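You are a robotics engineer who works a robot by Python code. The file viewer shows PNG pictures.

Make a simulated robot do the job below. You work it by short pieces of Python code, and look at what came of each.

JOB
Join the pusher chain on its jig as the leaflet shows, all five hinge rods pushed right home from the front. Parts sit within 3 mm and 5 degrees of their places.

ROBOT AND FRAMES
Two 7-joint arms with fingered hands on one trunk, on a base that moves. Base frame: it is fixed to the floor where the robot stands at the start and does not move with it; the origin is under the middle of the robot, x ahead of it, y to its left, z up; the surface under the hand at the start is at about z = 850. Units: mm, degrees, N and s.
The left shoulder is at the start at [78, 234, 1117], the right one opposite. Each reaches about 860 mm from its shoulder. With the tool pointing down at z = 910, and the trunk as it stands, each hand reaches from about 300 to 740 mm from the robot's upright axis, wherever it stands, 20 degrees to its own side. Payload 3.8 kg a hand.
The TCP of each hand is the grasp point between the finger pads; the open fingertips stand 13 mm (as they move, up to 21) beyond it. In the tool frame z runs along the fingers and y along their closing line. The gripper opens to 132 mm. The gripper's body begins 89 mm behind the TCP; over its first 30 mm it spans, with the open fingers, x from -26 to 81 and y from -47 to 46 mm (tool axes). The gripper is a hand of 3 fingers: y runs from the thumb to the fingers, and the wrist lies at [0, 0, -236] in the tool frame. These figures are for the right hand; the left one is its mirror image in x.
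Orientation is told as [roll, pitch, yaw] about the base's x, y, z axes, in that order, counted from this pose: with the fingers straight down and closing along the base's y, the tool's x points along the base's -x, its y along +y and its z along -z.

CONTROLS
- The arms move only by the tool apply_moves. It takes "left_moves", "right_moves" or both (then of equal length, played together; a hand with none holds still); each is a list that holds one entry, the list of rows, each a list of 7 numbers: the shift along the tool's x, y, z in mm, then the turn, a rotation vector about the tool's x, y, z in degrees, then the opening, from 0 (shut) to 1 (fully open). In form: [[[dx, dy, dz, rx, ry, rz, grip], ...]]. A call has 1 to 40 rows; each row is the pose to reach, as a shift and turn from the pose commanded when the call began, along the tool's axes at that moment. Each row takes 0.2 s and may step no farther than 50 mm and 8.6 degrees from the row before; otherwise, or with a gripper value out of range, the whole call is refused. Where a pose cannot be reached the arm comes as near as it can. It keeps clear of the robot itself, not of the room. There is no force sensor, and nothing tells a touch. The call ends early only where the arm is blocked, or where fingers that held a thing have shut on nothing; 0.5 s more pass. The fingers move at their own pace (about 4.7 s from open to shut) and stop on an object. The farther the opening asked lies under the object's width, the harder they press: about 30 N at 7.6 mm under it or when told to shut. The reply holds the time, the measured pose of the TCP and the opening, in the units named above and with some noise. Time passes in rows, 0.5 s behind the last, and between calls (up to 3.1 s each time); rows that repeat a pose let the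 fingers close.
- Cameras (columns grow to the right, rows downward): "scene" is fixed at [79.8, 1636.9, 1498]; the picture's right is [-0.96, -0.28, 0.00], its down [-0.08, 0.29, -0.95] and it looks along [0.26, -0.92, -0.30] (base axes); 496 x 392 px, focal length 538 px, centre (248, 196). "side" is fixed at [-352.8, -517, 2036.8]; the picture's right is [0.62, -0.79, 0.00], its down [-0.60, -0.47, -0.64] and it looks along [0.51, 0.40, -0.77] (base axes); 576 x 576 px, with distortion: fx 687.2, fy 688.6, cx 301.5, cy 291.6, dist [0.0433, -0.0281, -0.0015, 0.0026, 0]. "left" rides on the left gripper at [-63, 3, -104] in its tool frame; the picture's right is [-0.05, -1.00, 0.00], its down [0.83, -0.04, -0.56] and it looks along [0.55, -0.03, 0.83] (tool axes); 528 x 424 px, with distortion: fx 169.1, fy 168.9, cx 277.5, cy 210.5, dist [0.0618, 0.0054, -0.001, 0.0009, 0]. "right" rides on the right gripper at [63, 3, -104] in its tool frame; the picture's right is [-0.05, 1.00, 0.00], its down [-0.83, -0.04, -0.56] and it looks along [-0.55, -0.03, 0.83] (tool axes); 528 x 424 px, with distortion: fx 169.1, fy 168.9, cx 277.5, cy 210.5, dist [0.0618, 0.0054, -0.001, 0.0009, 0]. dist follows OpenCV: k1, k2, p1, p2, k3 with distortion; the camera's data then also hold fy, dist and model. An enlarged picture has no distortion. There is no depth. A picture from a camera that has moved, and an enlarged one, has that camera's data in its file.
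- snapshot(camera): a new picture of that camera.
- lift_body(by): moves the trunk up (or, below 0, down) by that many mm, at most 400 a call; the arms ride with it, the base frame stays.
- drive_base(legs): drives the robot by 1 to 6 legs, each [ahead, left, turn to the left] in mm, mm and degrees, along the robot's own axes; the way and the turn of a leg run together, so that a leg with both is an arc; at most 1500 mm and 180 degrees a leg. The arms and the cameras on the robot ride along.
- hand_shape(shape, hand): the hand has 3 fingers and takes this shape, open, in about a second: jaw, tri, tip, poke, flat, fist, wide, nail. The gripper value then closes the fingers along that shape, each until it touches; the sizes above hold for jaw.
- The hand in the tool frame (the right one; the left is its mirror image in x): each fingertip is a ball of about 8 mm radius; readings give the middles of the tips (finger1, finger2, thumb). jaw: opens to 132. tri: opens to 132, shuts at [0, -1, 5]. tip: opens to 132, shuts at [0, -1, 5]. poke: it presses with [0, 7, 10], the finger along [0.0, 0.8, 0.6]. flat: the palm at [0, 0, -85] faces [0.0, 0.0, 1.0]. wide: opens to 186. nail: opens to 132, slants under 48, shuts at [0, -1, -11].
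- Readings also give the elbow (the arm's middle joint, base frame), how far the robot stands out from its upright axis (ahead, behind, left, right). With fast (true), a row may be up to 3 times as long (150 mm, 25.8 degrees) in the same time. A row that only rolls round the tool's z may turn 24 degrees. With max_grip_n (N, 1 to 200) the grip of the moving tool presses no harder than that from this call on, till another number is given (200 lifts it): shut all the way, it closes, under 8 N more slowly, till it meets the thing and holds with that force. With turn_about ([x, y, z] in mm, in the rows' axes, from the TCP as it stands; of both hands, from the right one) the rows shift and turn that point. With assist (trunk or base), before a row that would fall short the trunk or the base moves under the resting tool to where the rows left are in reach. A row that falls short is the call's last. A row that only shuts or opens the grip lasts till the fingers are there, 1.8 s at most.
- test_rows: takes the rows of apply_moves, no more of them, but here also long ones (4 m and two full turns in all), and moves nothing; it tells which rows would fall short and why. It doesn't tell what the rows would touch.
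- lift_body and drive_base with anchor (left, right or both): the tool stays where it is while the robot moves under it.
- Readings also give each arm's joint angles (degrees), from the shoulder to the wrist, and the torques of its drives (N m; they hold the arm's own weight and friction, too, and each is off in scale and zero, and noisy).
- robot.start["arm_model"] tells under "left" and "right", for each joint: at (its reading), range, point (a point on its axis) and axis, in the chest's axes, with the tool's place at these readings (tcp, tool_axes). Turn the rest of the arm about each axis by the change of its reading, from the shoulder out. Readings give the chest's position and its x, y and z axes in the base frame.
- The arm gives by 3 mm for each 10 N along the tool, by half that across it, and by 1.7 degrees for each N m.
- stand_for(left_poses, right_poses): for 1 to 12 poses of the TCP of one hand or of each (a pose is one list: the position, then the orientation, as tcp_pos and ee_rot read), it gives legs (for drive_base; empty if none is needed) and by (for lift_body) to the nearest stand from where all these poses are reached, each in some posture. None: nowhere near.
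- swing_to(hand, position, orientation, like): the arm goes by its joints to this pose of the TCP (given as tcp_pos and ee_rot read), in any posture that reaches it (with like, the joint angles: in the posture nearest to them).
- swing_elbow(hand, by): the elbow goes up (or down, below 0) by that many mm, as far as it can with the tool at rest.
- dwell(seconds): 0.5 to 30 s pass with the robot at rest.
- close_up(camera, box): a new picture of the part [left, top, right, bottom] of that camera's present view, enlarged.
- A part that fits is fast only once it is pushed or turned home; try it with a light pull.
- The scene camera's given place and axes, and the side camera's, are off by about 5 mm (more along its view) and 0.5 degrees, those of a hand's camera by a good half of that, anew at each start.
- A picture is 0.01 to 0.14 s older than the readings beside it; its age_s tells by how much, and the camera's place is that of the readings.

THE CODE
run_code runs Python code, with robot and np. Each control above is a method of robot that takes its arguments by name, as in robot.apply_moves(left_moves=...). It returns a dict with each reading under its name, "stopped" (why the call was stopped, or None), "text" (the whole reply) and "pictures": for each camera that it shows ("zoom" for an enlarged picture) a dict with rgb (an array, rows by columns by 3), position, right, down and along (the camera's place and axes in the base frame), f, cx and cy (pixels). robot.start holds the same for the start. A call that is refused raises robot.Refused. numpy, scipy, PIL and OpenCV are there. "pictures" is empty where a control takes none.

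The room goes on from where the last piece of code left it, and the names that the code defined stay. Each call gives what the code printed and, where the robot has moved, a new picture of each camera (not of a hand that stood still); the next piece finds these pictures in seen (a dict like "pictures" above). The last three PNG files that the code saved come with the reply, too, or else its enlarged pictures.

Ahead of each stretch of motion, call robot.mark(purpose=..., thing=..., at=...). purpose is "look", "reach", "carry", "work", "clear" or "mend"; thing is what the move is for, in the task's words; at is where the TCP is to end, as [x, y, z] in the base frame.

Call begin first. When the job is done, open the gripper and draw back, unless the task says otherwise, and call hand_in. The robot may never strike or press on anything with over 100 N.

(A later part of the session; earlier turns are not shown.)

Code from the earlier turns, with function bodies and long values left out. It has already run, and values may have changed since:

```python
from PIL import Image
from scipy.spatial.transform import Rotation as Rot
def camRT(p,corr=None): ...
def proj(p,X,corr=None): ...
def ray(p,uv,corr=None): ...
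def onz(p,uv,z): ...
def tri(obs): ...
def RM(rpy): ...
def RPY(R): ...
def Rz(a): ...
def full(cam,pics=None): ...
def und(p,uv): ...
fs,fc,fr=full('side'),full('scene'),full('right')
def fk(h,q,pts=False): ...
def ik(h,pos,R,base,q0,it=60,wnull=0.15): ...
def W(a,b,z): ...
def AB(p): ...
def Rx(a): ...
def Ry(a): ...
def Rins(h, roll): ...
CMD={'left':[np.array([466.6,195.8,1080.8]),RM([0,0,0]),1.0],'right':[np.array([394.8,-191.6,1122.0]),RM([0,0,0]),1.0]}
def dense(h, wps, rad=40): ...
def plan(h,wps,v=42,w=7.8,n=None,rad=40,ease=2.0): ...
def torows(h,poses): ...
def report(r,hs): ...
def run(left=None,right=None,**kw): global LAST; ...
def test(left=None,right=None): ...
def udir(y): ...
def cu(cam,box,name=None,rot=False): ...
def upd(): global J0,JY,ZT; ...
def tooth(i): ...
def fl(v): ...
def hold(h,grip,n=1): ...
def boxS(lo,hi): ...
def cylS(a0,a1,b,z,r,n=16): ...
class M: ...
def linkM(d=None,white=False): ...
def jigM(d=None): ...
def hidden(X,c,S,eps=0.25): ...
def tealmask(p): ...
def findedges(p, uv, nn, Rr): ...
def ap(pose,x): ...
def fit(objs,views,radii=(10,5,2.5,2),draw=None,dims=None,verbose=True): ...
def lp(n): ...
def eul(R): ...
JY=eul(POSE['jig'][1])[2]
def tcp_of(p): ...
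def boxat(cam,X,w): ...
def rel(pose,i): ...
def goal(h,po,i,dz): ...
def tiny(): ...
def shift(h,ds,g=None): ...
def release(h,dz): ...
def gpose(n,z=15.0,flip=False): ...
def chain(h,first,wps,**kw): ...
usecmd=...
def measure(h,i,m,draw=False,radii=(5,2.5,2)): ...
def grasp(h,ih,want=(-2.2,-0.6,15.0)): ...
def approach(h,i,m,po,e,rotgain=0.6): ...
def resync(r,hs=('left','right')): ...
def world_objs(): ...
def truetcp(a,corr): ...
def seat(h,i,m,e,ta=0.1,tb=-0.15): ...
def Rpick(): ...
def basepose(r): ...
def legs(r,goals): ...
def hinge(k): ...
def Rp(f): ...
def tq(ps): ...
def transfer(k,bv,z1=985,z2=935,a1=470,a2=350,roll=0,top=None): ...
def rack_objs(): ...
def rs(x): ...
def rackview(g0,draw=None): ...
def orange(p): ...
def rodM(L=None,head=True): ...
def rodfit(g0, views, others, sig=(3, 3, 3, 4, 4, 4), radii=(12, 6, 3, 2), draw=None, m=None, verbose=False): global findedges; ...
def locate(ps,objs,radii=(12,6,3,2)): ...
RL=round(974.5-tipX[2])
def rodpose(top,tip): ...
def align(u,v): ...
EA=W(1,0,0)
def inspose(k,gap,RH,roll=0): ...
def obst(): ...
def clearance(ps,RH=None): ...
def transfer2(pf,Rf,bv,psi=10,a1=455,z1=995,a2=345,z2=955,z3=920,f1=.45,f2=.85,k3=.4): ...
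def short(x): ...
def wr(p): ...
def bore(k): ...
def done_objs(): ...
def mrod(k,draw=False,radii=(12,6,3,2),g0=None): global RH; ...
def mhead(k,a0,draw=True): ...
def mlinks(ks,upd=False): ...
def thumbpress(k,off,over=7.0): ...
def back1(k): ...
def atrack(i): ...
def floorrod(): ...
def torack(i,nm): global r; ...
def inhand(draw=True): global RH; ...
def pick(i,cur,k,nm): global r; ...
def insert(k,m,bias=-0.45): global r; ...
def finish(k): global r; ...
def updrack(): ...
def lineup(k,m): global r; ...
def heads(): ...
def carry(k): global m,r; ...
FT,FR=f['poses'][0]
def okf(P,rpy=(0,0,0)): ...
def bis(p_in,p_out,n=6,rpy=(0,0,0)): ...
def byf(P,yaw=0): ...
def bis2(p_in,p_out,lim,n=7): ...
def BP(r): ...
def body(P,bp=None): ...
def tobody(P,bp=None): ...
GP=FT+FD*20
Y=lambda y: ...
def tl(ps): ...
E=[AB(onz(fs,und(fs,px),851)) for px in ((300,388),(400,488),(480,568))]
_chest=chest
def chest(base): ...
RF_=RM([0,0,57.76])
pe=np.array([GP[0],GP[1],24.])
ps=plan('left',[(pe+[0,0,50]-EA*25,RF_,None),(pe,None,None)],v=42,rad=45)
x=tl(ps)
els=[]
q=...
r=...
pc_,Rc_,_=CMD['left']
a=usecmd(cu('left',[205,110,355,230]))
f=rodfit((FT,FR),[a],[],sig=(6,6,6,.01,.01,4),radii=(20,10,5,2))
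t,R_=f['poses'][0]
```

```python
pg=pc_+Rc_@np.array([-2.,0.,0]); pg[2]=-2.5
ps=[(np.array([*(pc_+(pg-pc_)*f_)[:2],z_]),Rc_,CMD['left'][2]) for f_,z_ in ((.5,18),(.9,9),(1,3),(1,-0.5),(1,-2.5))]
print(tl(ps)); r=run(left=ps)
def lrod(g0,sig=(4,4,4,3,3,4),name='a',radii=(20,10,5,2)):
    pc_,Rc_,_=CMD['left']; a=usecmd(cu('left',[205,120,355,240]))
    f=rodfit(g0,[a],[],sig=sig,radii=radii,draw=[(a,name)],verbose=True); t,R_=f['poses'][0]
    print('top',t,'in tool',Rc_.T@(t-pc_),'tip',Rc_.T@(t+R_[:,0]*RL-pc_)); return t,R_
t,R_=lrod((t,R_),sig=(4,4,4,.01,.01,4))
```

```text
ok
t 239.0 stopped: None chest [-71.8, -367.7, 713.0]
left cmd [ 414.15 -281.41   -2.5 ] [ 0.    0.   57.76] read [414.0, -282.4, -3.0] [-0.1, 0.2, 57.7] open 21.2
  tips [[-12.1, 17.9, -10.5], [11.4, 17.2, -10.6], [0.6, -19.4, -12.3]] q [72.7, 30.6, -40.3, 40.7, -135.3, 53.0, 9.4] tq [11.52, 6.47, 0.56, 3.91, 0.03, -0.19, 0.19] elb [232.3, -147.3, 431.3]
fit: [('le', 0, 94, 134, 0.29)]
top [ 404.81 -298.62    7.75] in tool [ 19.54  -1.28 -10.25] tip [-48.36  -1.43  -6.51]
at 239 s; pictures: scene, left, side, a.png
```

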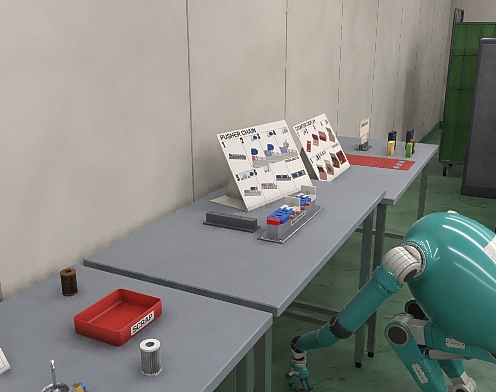

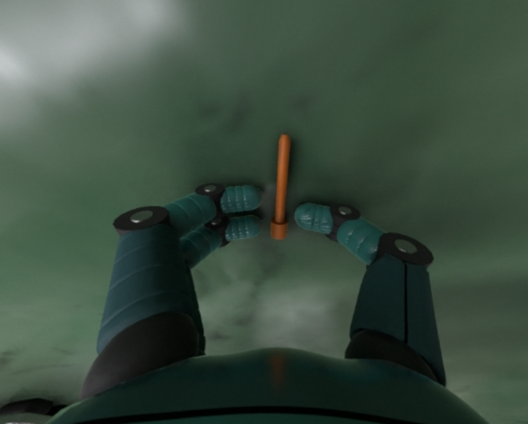

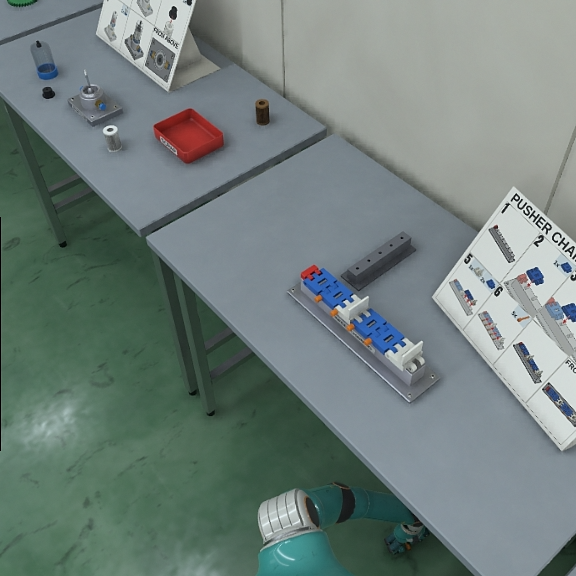

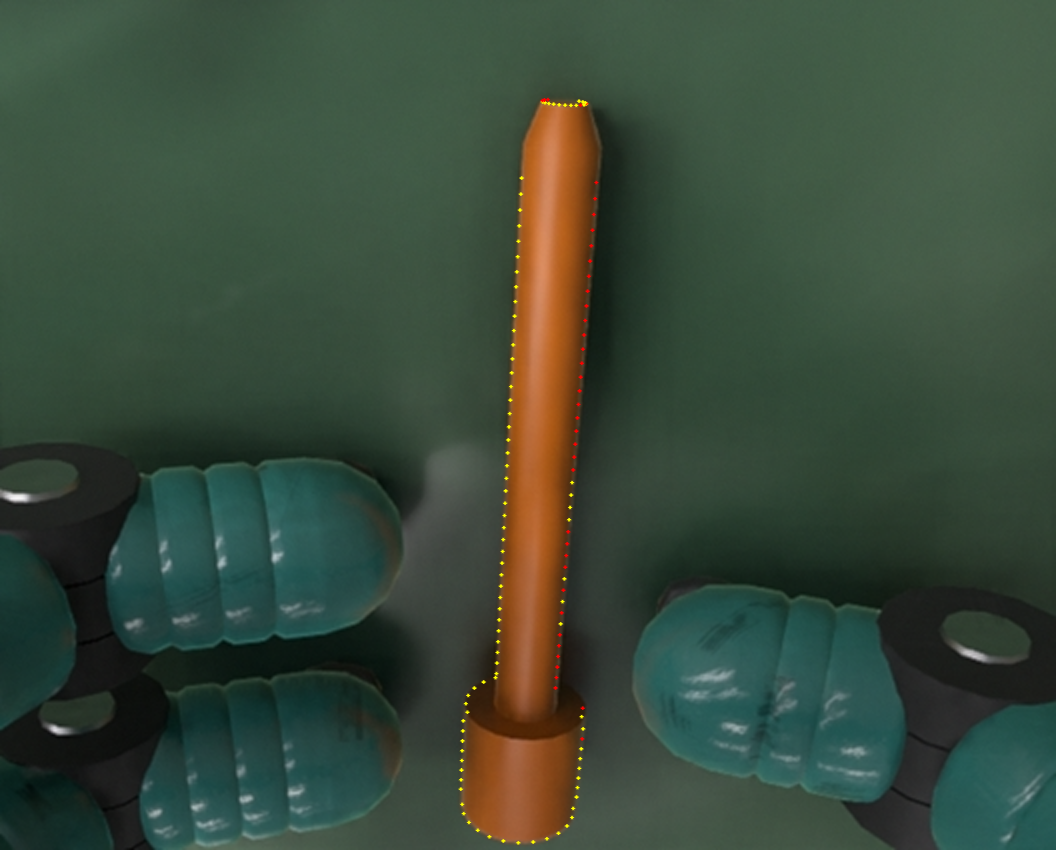

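```python
r=run(left=[(pg,Rc_,0.)],max_grip_n=5)
t,R_=lrod((t,R_),sig=(4,4,4,2,2,6))
```

```text
t 240.6 stopped: None chest [-71.8, -367.7, 713.0]
left cmd [ 414.15 -281.41   -2.5 ] [ 0.    0.   57.76] read [414.0, -282.3, -3.0] [-0.1, 0.2, 57.7] open 4.0
  tips [[-13.1, 8.5, -10.5], [12.0, 8.7, -10.9], [0.1, -12.5, -11.9]] q [72.7, 30.6, -40.3, 40.8, -135.3, 53.0, 9.4] tq [11.97, 6.64, 0.59, 4.17, 0.04, -0.18, 0.16] elb [230.6, -146.1, 425.9]
fit: [('le', 0, 93, 101, 0.19)]
top [ 406.4  -299.34    7.94] in tool [ 19.3   -3.01 -10.44] tip [-48.64  -0.15  -9.93]
at 241 s; pictures: scene, left, side, a.png
```

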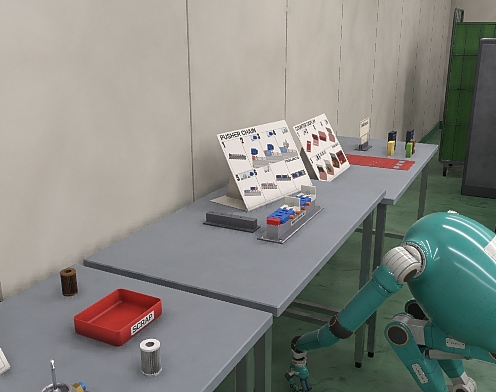

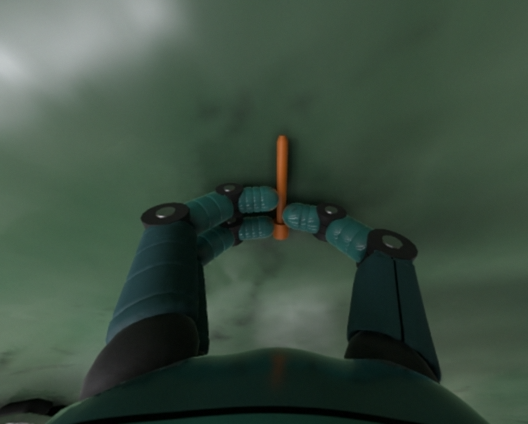

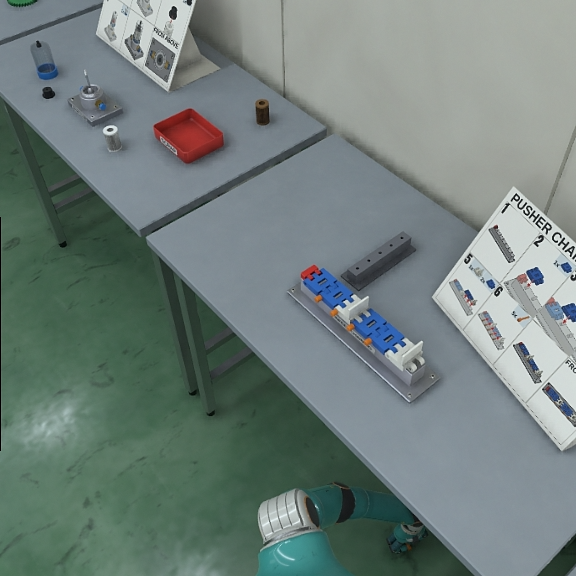

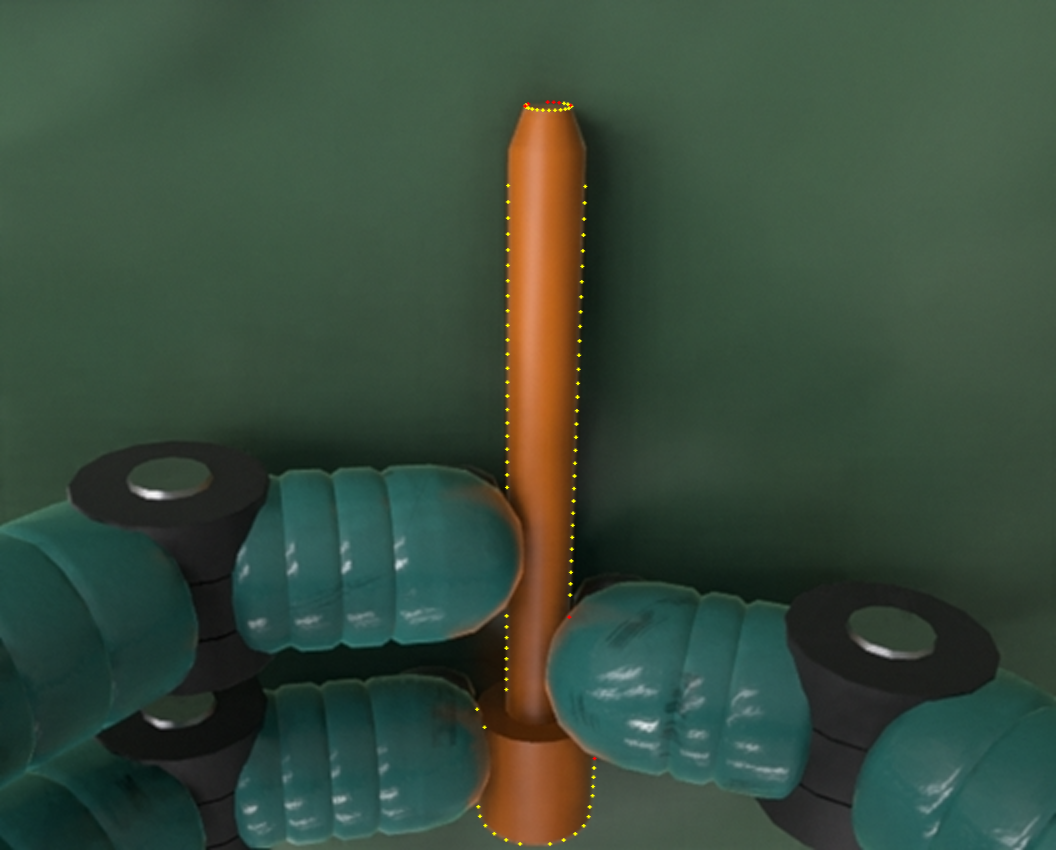

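```python
ps=[(pg+[0,0,z_],Rc_,0.) for z_ in (4,11,19,27,35,43)]
robot.mark(purpose='mend',thing='fallen hinge rod',at=fl(ps[-1][0]))
r=run(left=ps)
t,R_=lrod((t+[0,0,43],R_),sig=(4,4,4,4,4,6)); c=cu('scene',boxat('scene',t,60),'b')
```

```text
t 242.3 stopped: None chest [-71.8, -367.7, 713.0]
left cmd [ 414.15 -281.41   40.5 ] [ 0.    0.   57.76] read [413.6, -284.4, 40.1] [-0.1, 0.2, 57.7] open 3.6
  tips [[-13.1, 8.5, -10.5], [12.0, 8.7, -10.9], [0.1, -12.5, -11.9]] q [69.1, 37.5, -40.0, 58.7, -136.7, 61.7, 17.2] tq [10.65, 7.34, 1.76, 3.95, 0.15, -0.15, 0.2] elb [233.9, -104.3, 433.0]
fit: [('le', 0, 99, 104, 0.14)]
top [ 406.4  -299.84   50.24] in tool [19.72 -3.27 -9.74] tip [-48.18  -0.28  -7.79]
at 242 s; pictures: scene, left, side, a.png, b.png
```

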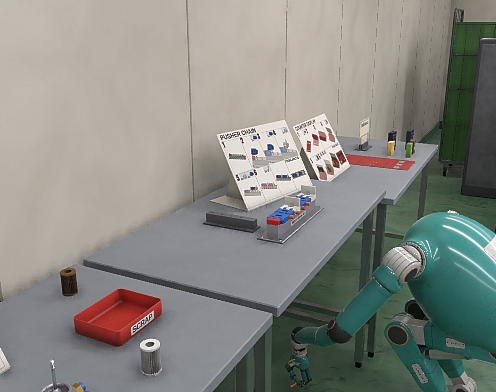

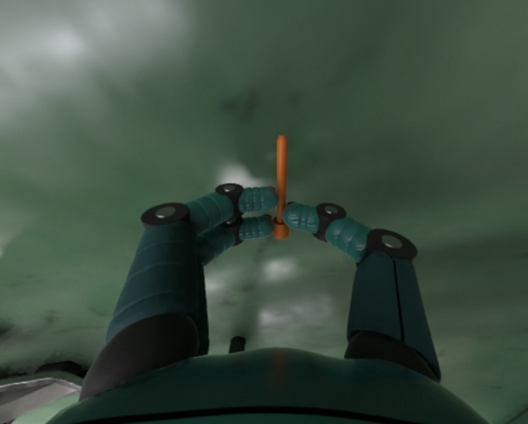

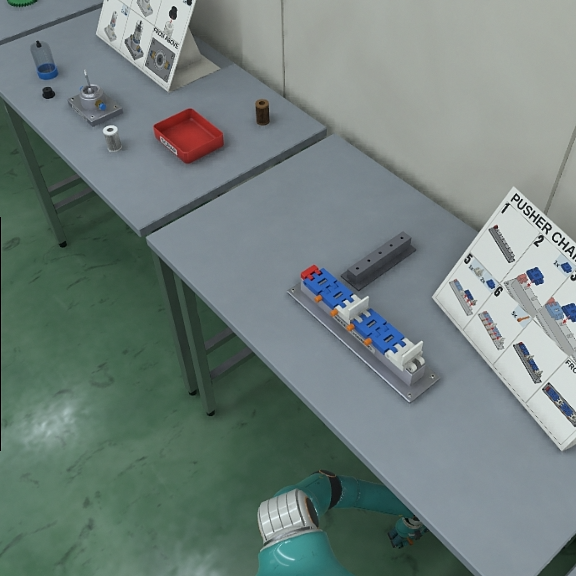

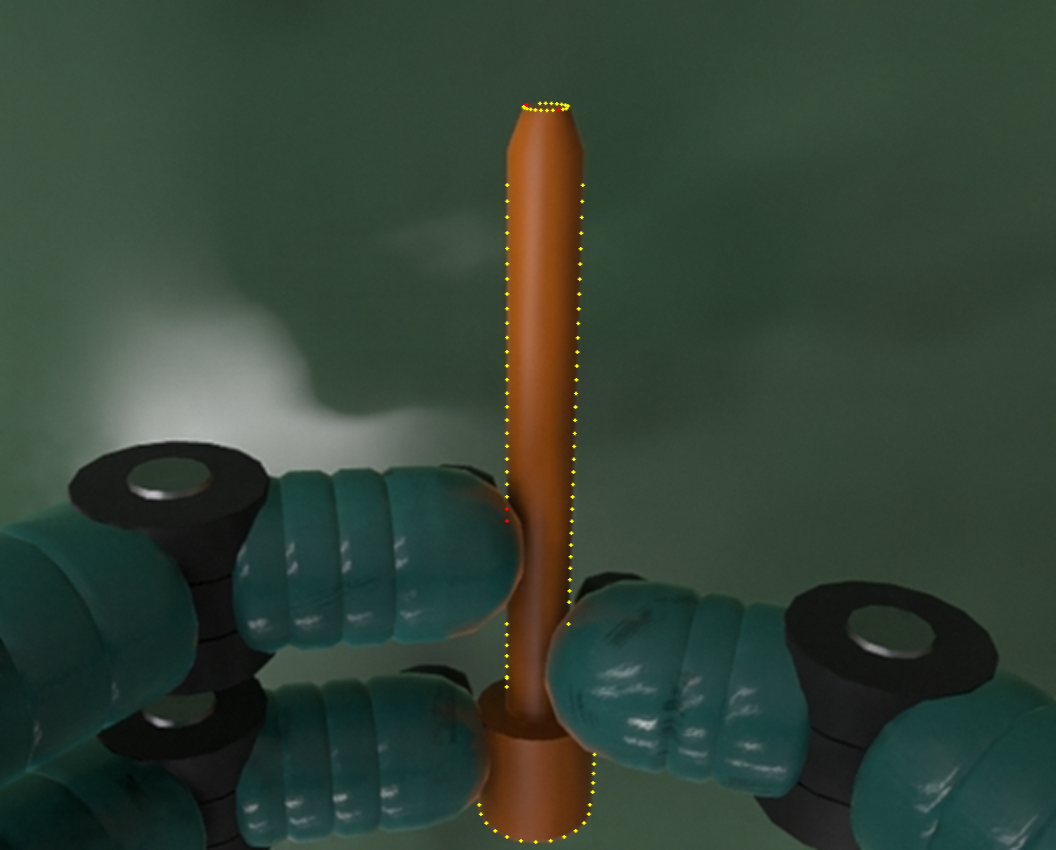

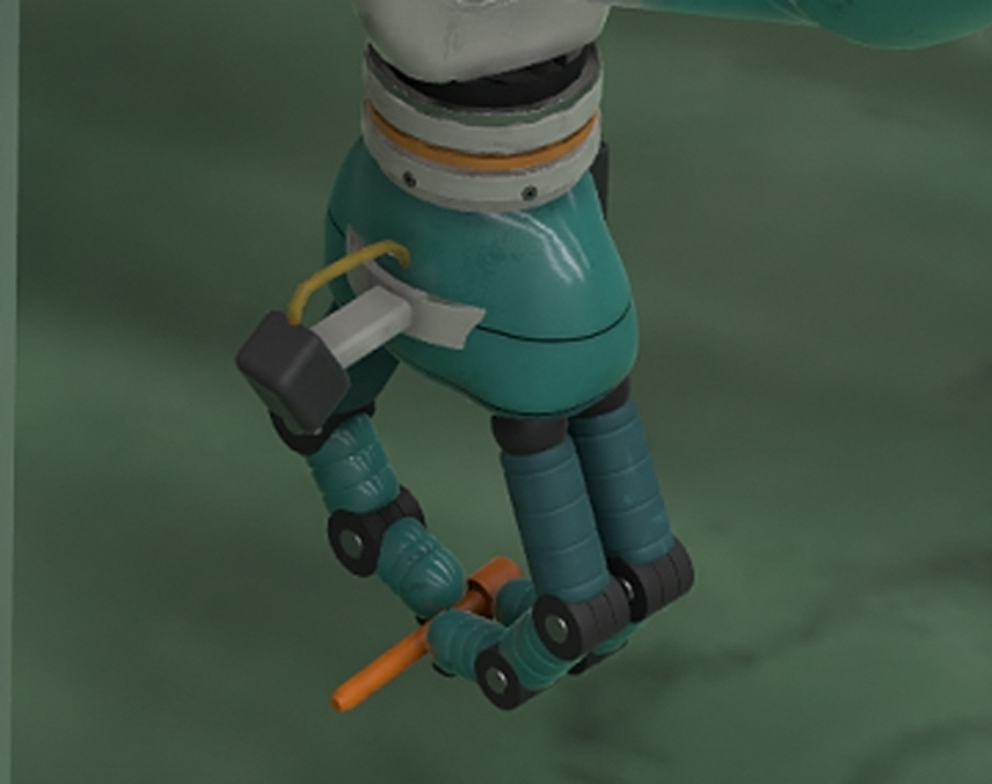

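```python
LH=(Rc_.T@(t-CMD['left'][0]),Rc_.T@R_[:,0])
def lchk(name='a'):
    global LH
    p_,Rc_,_=CMD['left']; top=p_+Rc_@LH[0]; t,R_=lrod(rodpose(top,top+Rc_@LH[1]*RL),sig=(3,3,3,3,3,3),name=name,radii=(10,5,2)); LH=(Rc_.T@(t-p_),Rc_.T@R_[:,0])
    Image.open(name+'.png').resize((528,424)).save(name+'.png')
pe=W(92,80,135)
ps=plan('left',[(pe,RM([0,0,50]),None)],v=38,ease=3); x=tl(ps); print(len(ps),x)
if x=='ok':
    robot.mark(purpose='mend',thing='fallen hinge rod',at=fl(pe))
    r=run(left=ps); print('elbow',AB(np.array(r['left_elbow']))); lchk()
```

```text
16 ok
t 246.0 stopped: None chest [-71.9, -367.7, 713.5]
left cmd [105.51  61.09 135.  ] [ 0.  0. 50.] read [106.3, 62.0, 135.4] [-0.2, 0.3, 49.7] open 3.6
  tips [[-13.1, 8.5, -10.5], [12.0, 8.7, -10.9], [0.1, -12.5, -11.9]] q [-13.0, 72.0, -16.2, 111.0, -152.1, 29.7, 26.3] tq [-4.63, 7.69, -0.29, 2.55, 0.13, -0.09, 0.25] elb [47.1, 171.8, 641.8]
elbow [ 13.65 177.62 641.8 ]
fit: [('le', 0, 100, 106, 0.19)]
top [ 95.17  43.65 145.02] in tool [ 20.01  -3.3  -10.02] tip [-47.83   0.37  -7.24]
at 246 s; pictures: scene, left, side, a.png
```

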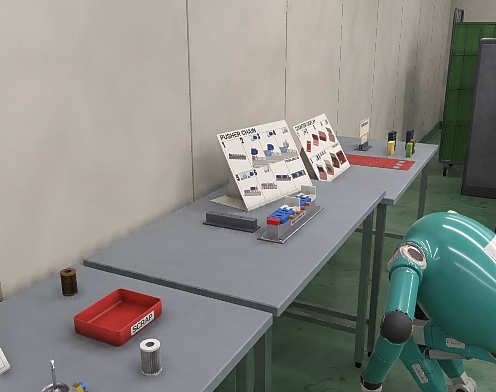

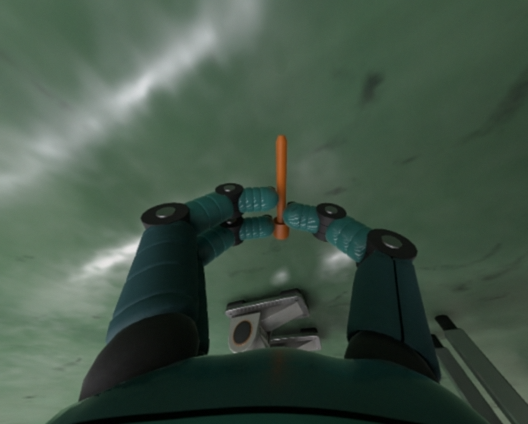

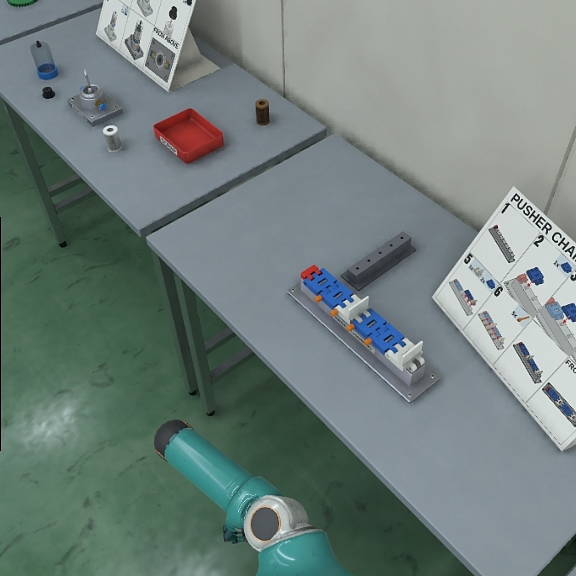

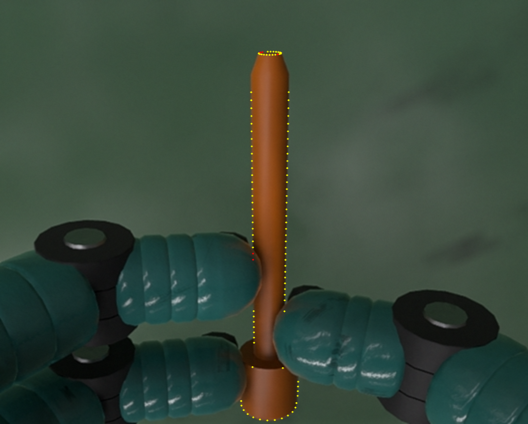

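```python
robot.mark(purpose='mend',thing='fallen hinge rod',at=fl(CMD['left'][0]+[0,0,400]))
r=robot.lift_body(by=400); resync(r); report(r,['left','right']); print(r['trunk travel left (down, up)'],'elbow',AB(np.array(r['left_elbow'])),'tcp',AB(CMD['left'][0])); lchk()
```

```text
t 251.4 stopped: None chest [-163.6, -333.0, 1106.5]
left cmd [105.6  61.1 533. ] [-0.2  0.3 49.7] read [105.6, 61.1, 533.0] [-0.2, 0.3, 49.7] open 3.6
  tips [[-13.1, 8.5, -10.5], [12.0, 8.7, -10.9], [0.1, -12.5, -11.9]] q [-18.9, 60.6, -11.0, 107.9, -134.8, 50.4, 0.1] tq [-2.04, 9.55, 1.73, 3.04, 0.18, -0.11, 0.29] elb [-72.0, 185.9, 976.1]
right cmd [-194.7 -940.8  924.8] [-167.    89.4  -21.5] read [-194.7, -940.8, 924.8] [-167.0, 89.4, -21.5] open 22.6
  tips [[11.7, 19.4, 4.9], [-11.6, 18.4, 4.9], [0.1, -20.1, 3.9]] q [-15.8, 0.1, 72.2, 125.3, 111.3, -47.2, 26.6] tq [-5.75, 3.62, 3.64, 4.23, 0.7, 0.4, 0.09] elb [-426.4, -520.6, 843.9]
[-406.0, 75.0] elbow [-105.96  168.86  976.1 ] tcp [ 92.09  80.02 533.  ]
fit: [('le', 0, 100, 105, 0.17)]
top [ 95.44  44.17 542.66] in tool [19.54 -3.23 -9.55] tip [-48.28   0.95  -6.83]
at 251 s; pictures: scene, right, left, side, a.png
```

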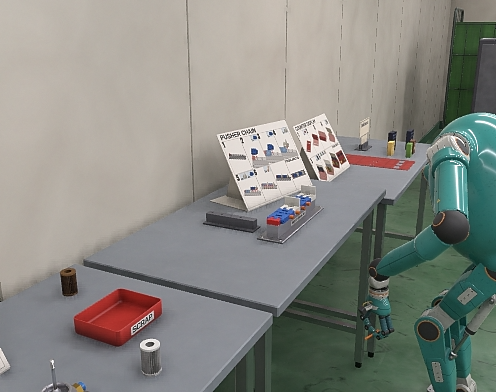

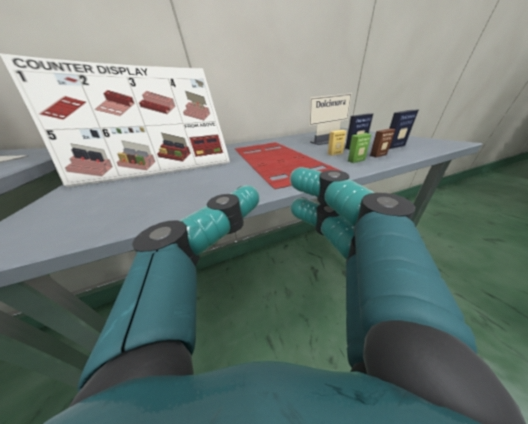

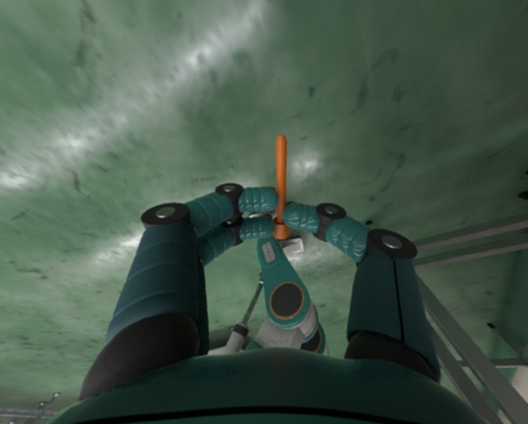

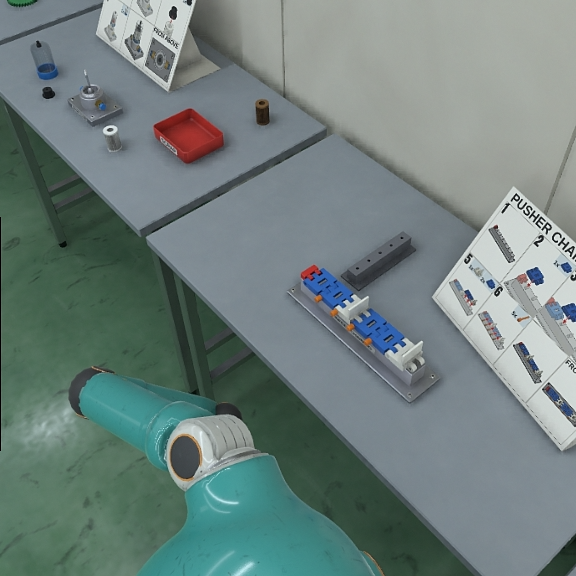

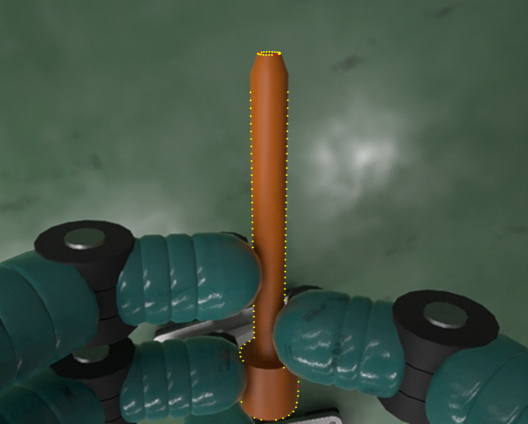

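```python
def lpose(gap):
    R0=RM([0,0,JY]); Rt=align(R0@LH[1],EA)@R0; return bore(5)-EA*(RL+gap)-Rt@LH[0],Rt
pi_,Ri_=lpose(10); print(AB(pi_),RPY(Ri_))
cands=[]
for w1,w2,w3 in (((108,215,760),(118,240,915),(255,110,925)),((108,250,760),(118,275,915),(270,125,925)),((115,180,740),(125,210,915),(255,100,925))):
    ps=plan('left',[(W(*w1),RM([0,0,45]),None),(W(*w2),RM([0,0,38]),None),(W(*w3),RM([0,0,10]),None),(pi_-EA*12+W(0,12,2),Ri_,None),(pi_,None,None)],v=42,rad=70,ease=2.5); x=tl(ps); print(len(ps),x); cands.append((x,ps))
    q=r['left_joint angles']
    for i,(p,R_,g) in enumerate(ps):
        q,e,mg,el=ik('left',p,R_,None,q,it=20)
        if i%3==0 and i>3: print(AB(p).round(0),q.round(0),round(e,1),round(mg),'elbow',AB(el).round(0))
```

```text
[326.4  -82.82 900.13] [  0.07  -2.29 -14.46]
22 ok
[106. 197. 735.] [ -44.   59.   41.  116. -105.   72.  -32.] 0.0 22 elbow [-175.  174. 1070.]
[114. 230. 851.] [-44.  57.  64. 114. -95.  92. -43.] 0.0 22 elbow [-180.  174. 1079.]
[177. 184. 919.] [-44.  70.  72. 115. -87.  98. -45.] 0.0 17 elbow [-119.  195. 1112.]
[256.  92. 921.] [-33.  87.  61. 117. -83.  94. -44.] 0.0 21 elbow [ -23.  201. 1133.]
[298. -21. 908.] [-20. 106.  43. 122. -79.  80. -40.] 0.0 22 elbow [  66.  172. 1183.]
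[326. -83. 900.] [-17. 125.  33. 119. -72.  64. -42.] 0.0 22 elbow [ 122.  115. 1249.]
23 ok
[105. 221. 722.] [ -44.   61.   39.  110. -103.   68.  -36.] 0.0 22 elbow [-167.  178. 1074.]
[113. 262. 837.] [-43.  58.  62. 107. -96.  90. -49.] 0.0 23 elbow [-173.  176. 1076.]
[168. 226. 918.] [-44.  69.  72. 108. -88.  98. -51.] 0.0 17 elbow [-126.  193. 1111.]
[252. 136. 923.] [-36.  84.  63. 111. -84.  95. -48.] 0.0 20 elbow [ -38.  202. 1129.]
[293.  22. 913.] [-24.  99.  48. 119. -81.  86. -43.] 0.0 25 elbow [  39.  186. 1161.]
[321. -77. 901.] [-17. 122.  33. 121. -73.  66. -41.] 0.0 23 elbow [ 116.  123. 1242.]
21 ok
[115. 177. 746.] [ -44.   59.   42.  120. -105.   75.  -29.] 0.0 22 elbow [-172.  176. 1069.]
[123. 200. 866.] [-45.  59.  66. 119. -93.  94. -38.] 0.0 21 elbow [-174.  176. 1084.]
[196. 150. 920.] [-41.  74.  70. 118. -85.  98. -41.] 0.0 17 elbow [ -96.  199. 1115.]
[270.  54. 919.] [-30.  92.  57. 120. -82.  91. -41.] 0.0 24 elbow [   5.  196. 1143.]
[310. -56. 904.] [-17. 115.  36. 122. -76.  72. -43.] 0.0 22 elbow [  95.  148. 1216.]
at 251 s; pictures: scene, side
```

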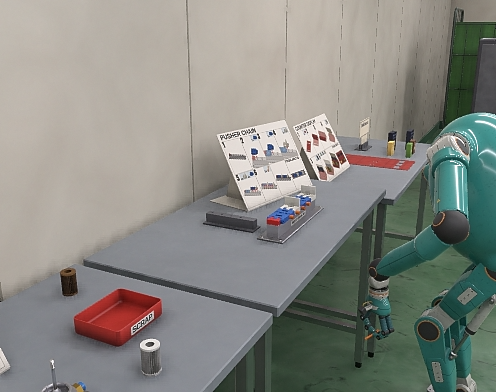

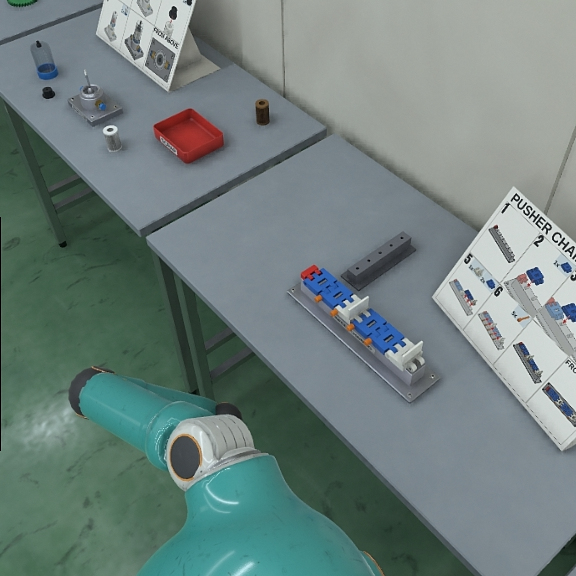

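```python
def mrodL(draw=False,radii=(12,6,3,2)):
    global LH
    k=5; g=(CMD['left'][0]+hinge(k))/2
    a=usecmd(cu('left',[205,100,355,220])); b=usecmd(cu('left',[110,20,430,277])); s=cu('side',boxat('side',g,80)); c=cu('scene',boxat('scene',g,60))
    a2=usecmd(cu('left',[205,125,355,245]))
    tp,tR=locate([a,b,a2],world_objs()+done_objs())
    top=tp+tR@LH[0]; g0=rodpose(top,top+tR@LH[1]*RL)
    f=rodfit(g0,[a2,s,c],world_objs()+done_objs(),sig=(1.5,1.5,2.5,3,3,3),radii=radii,draw=[(s,'b'),(c,'c')] if draw else None,verbose=True)
    t,R=f['poses'][0]; LH=(tR.T@(t-tp),tR.T@R[:,0]); tip=AB(t+R[:,0]*RL-bore(k)); ang=AB(R[:,0])[1:]*57.3
    print('tip',tip,'head',AB(t-bore(k)),'ang',ang,'| in tool',LH[0],LH[0]+LH[1]*RL,'| tcp-cmd',AB(tp-CMD['left'][0]))
    Image.fromarray(a['rgb']).save('a.png')
    if not draw: Image.fromarray(s['rgb']).save('b.png'); Image.fromarray(c['rgb']).save('c.png')
    return dict(top=t,d=R[:,0],tip=tip,ang=ang,off=AB(tp-CMD['left'][0]))
robot.mark(purpose='carry',thing='hinge rod to hinge 5',at=fl(pi_))
r=run(left=cands[0][1]); m=mrodL(draw=True,radii=(16,8,4,2))
```

```text
t 256.4 stopped: None chest [-164.1, -332.1, 1106.8]
left cmd [ 304.76 -143.24  900.13] [  0.07  -2.29 -14.46] read [305.6, -144.7, 898.2] [0.1, -2.0, -14.4] open 3.6
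  tips [[-13.1, 8.5, -10.5], [12.0, 8.7, -10.9], [0.1, -12.5, -11.9]] q [-45.2, 120.4, 63.5, 117.5, -77.8, 71.4, -39.6] tq [9.09, 2.09, 3.69, -0.19, -0.07, -0.25, 0.14] elb [145.7, 103.3, 1218.1]
fit: [('le', 0, 79, 99, 0.16), ('si', 0, 46, 49, 0.28), ('sc', 0, 44, 44, 0.36)]
tip [-10.61  -1.46  -2.03] head [-78.59  -1.51  -0.53] ang [ 0.04 -1.26] | in tool [ 19.5   -3.43 -10.09] [-48.24   0.61  -5.79] | tcp-cmd [-0.59 -1.27 -1.05]
at 256 s; pictures: scene, left, side, b.png, c.png, a.png
```

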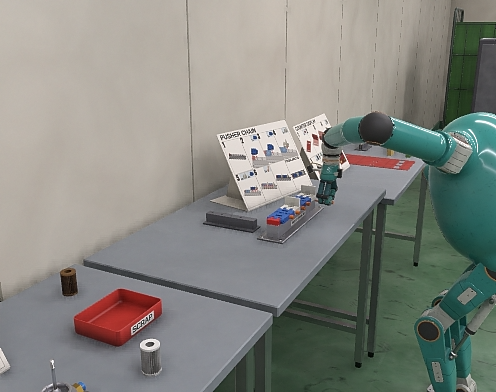

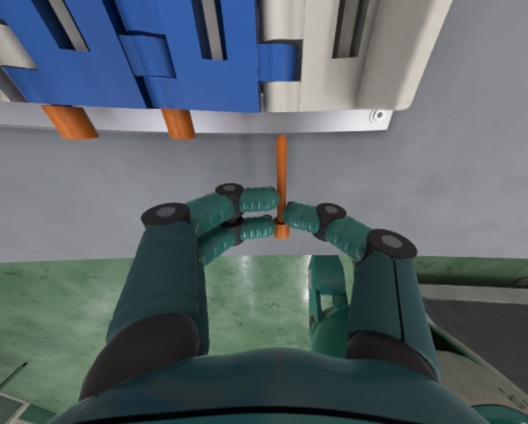

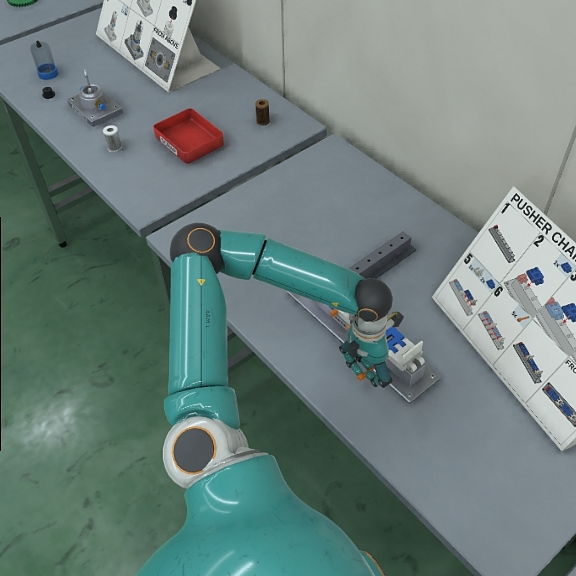

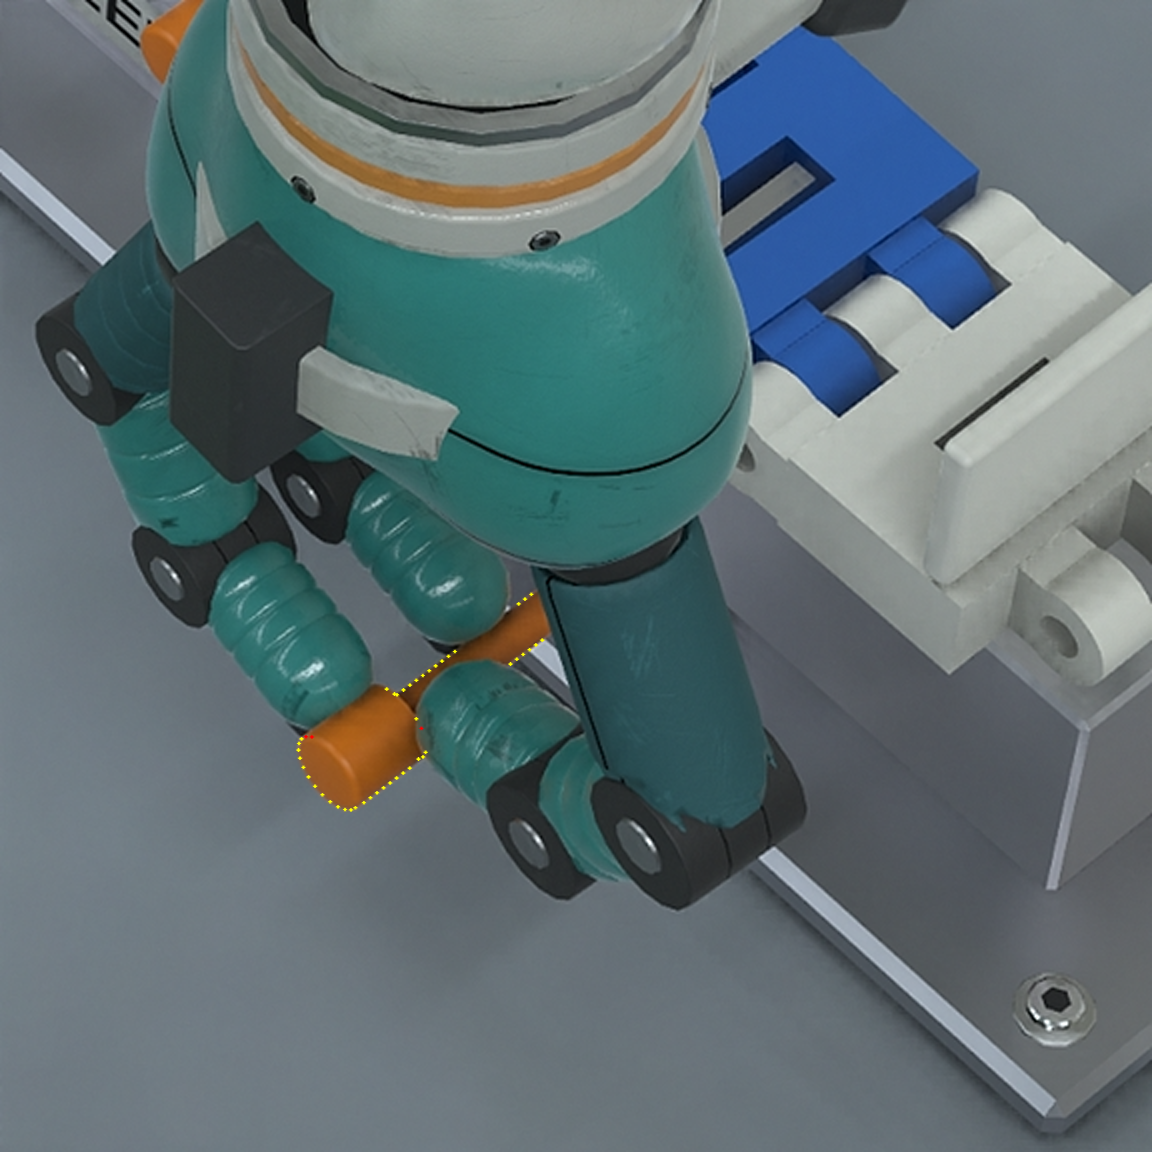

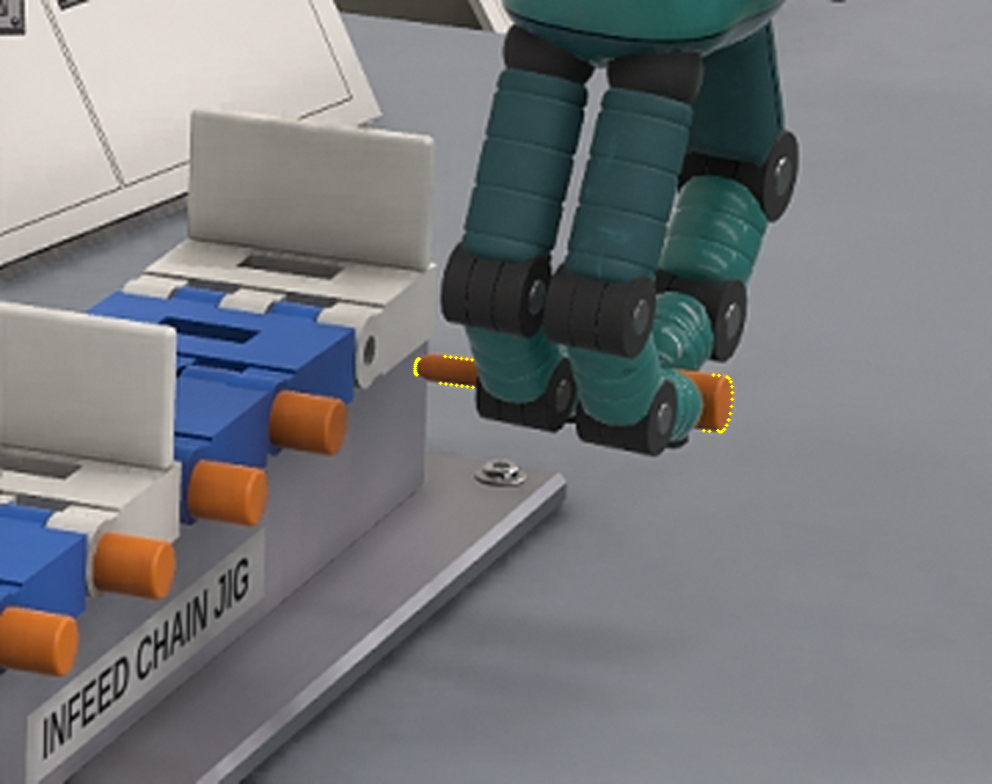

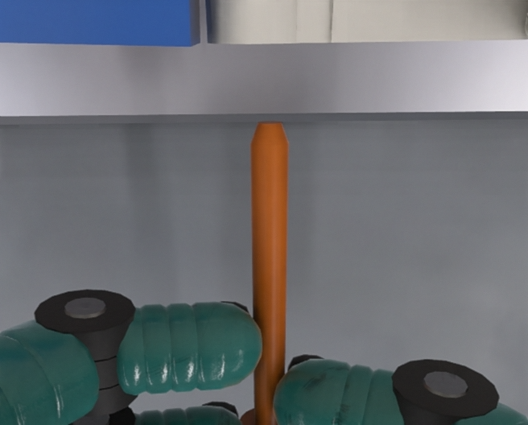

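```python
dR=Rot.from_rotvec(EA*np.radians(15)).as_matrix()@align(m['d'],EA); top=bore(5)-EA*(RL+4.5)+W(0,-0.4,0)
p_=top+dR@(CMD['left'][0]-m['top'])
ps=plan('left',[(p_,dR@CMD['left'][1],None)],n=4,ease=1); x=tl(ps); print(x,tl(ps+[(p_+EA*30,ps[-1][1],0.)]))
if x=='ok':
    robot.mark(purpose='carry',thing='hinge rod to hinge 5',at=fl(p_))
    r=run(left=ps); m=mrodL()
```

```text
ok ok
t 257.4 stopped: None chest [-164.0, -332.5, 1106.7]
left cmd [ 311.48 -141.49  902.3 ] [ 15.13  -2.5  -15.3 ] read [313.3, -143.8, 901.6] [15.3, -2.6, -15.1] open 3.6
  tips [[-13.1, 8.5, -10.5], [12.0, 8.7, -10.9], [0.1, -12.5, -11.9]] q [-42.7, 130.4, 61.2, 117.8, -84.4, 79.8, -29.2] tq [11.04, 1.64, 3.66, -0.57, -0.13, 0.05, 0.26] elb [174.8, 56.4, 1232.8]
fit: [('le', 0, 101, 106, 0.14), ('si', 0, 44, 46, 0.18), ('sc', 0, 57, 59, 0.26)]
tip [-4.3  -1.56  0.83] head [-72.3   -1.68   0.53] ang [0.1  0.25] | in tool [19.52 -3.46 -9.45] [-48.26   0.59  -5.78] | tcp-cmd [-0.44 -2.26 -0.27]
at 257 s; pictures: scene, left, side, a.png, b.png, c.png
```

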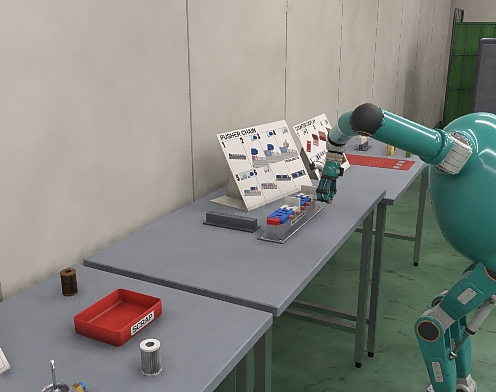

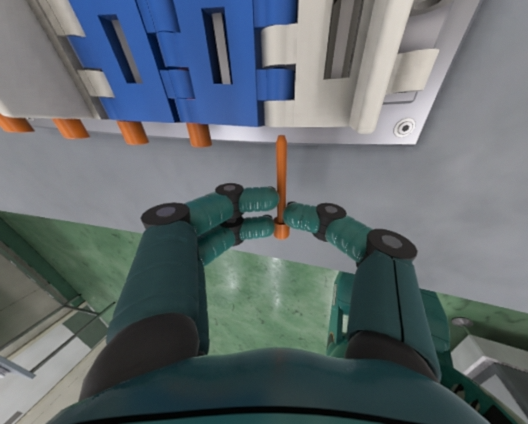

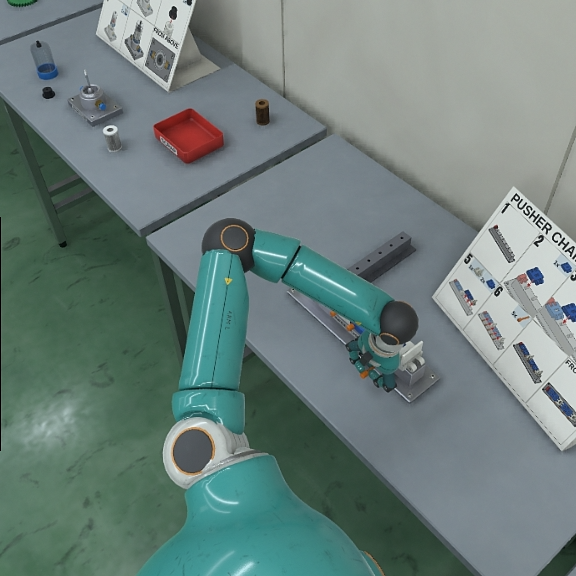

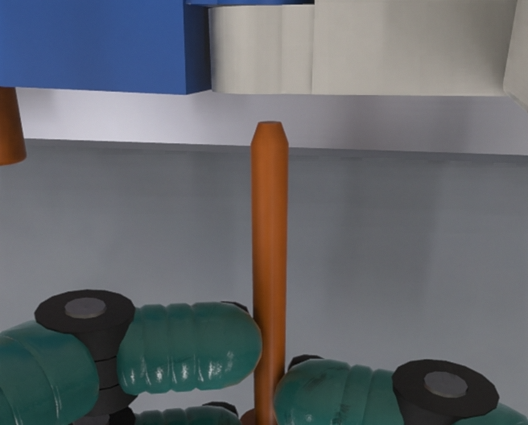

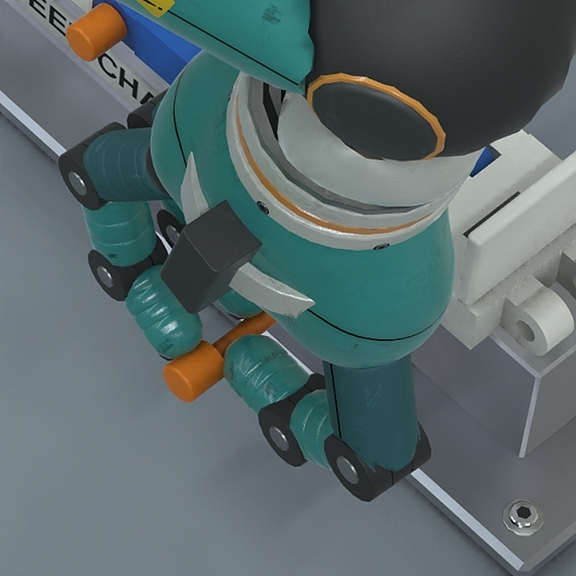

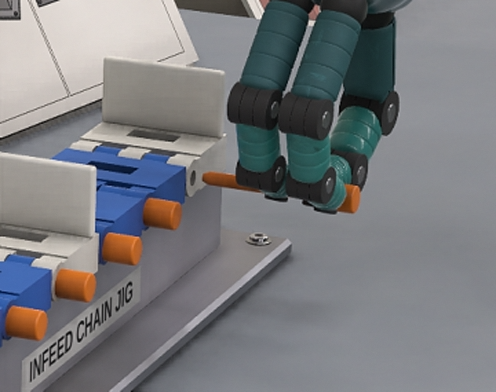

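```python
robot.mark(purpose='work',thing='hinge rod in hinge 5',at=fl(CMD['left'][0]+EA*26))
r=run(left=shift('left',[(1.5,1.4,-0.8),(3.3,1.5,-0.8)])); m=mrodL()
```

```text
t 258.0 stopped: None chest [-164.0, -332.3, 1106.8]
left cmd [ 315.01 -140.65  901.5 ] [ 15.13  -2.5  -15.3 ] read [314.6, -140.9, 901.4] [15.2, -2.5, -14.9] open 3.6
  tips [[-13.1, 8.5, -10.5], [12.0, 8.7, -10.9], [0.1, -12.5, -11.9]] q [-42.8, 130.3, 61.0, 117.3, -84.3, 79.7, -29.8] tq [9.83, 2.26, 3.47, -0.47, -0.13, -0.05, 0.26] elb [176.1, 57.3, 1232.7]
fit: [('le', 0, 101, 107, 0.14), ('si', 0, 42, 43, 0.22), ('sc', 0, 58, 60, 0.27)]
tip [-2.32  0.49  0.88] head [-70.32   0.28   0.73] ang [0.18 0.13] | in tool [19.54 -3.49 -9.37] [-48.24   0.6   -5.73] | tcp-cmd [-1.77 -1.79  0.74]
at 258 s; pictures: scene, side, a.png, b.png, c.png
```

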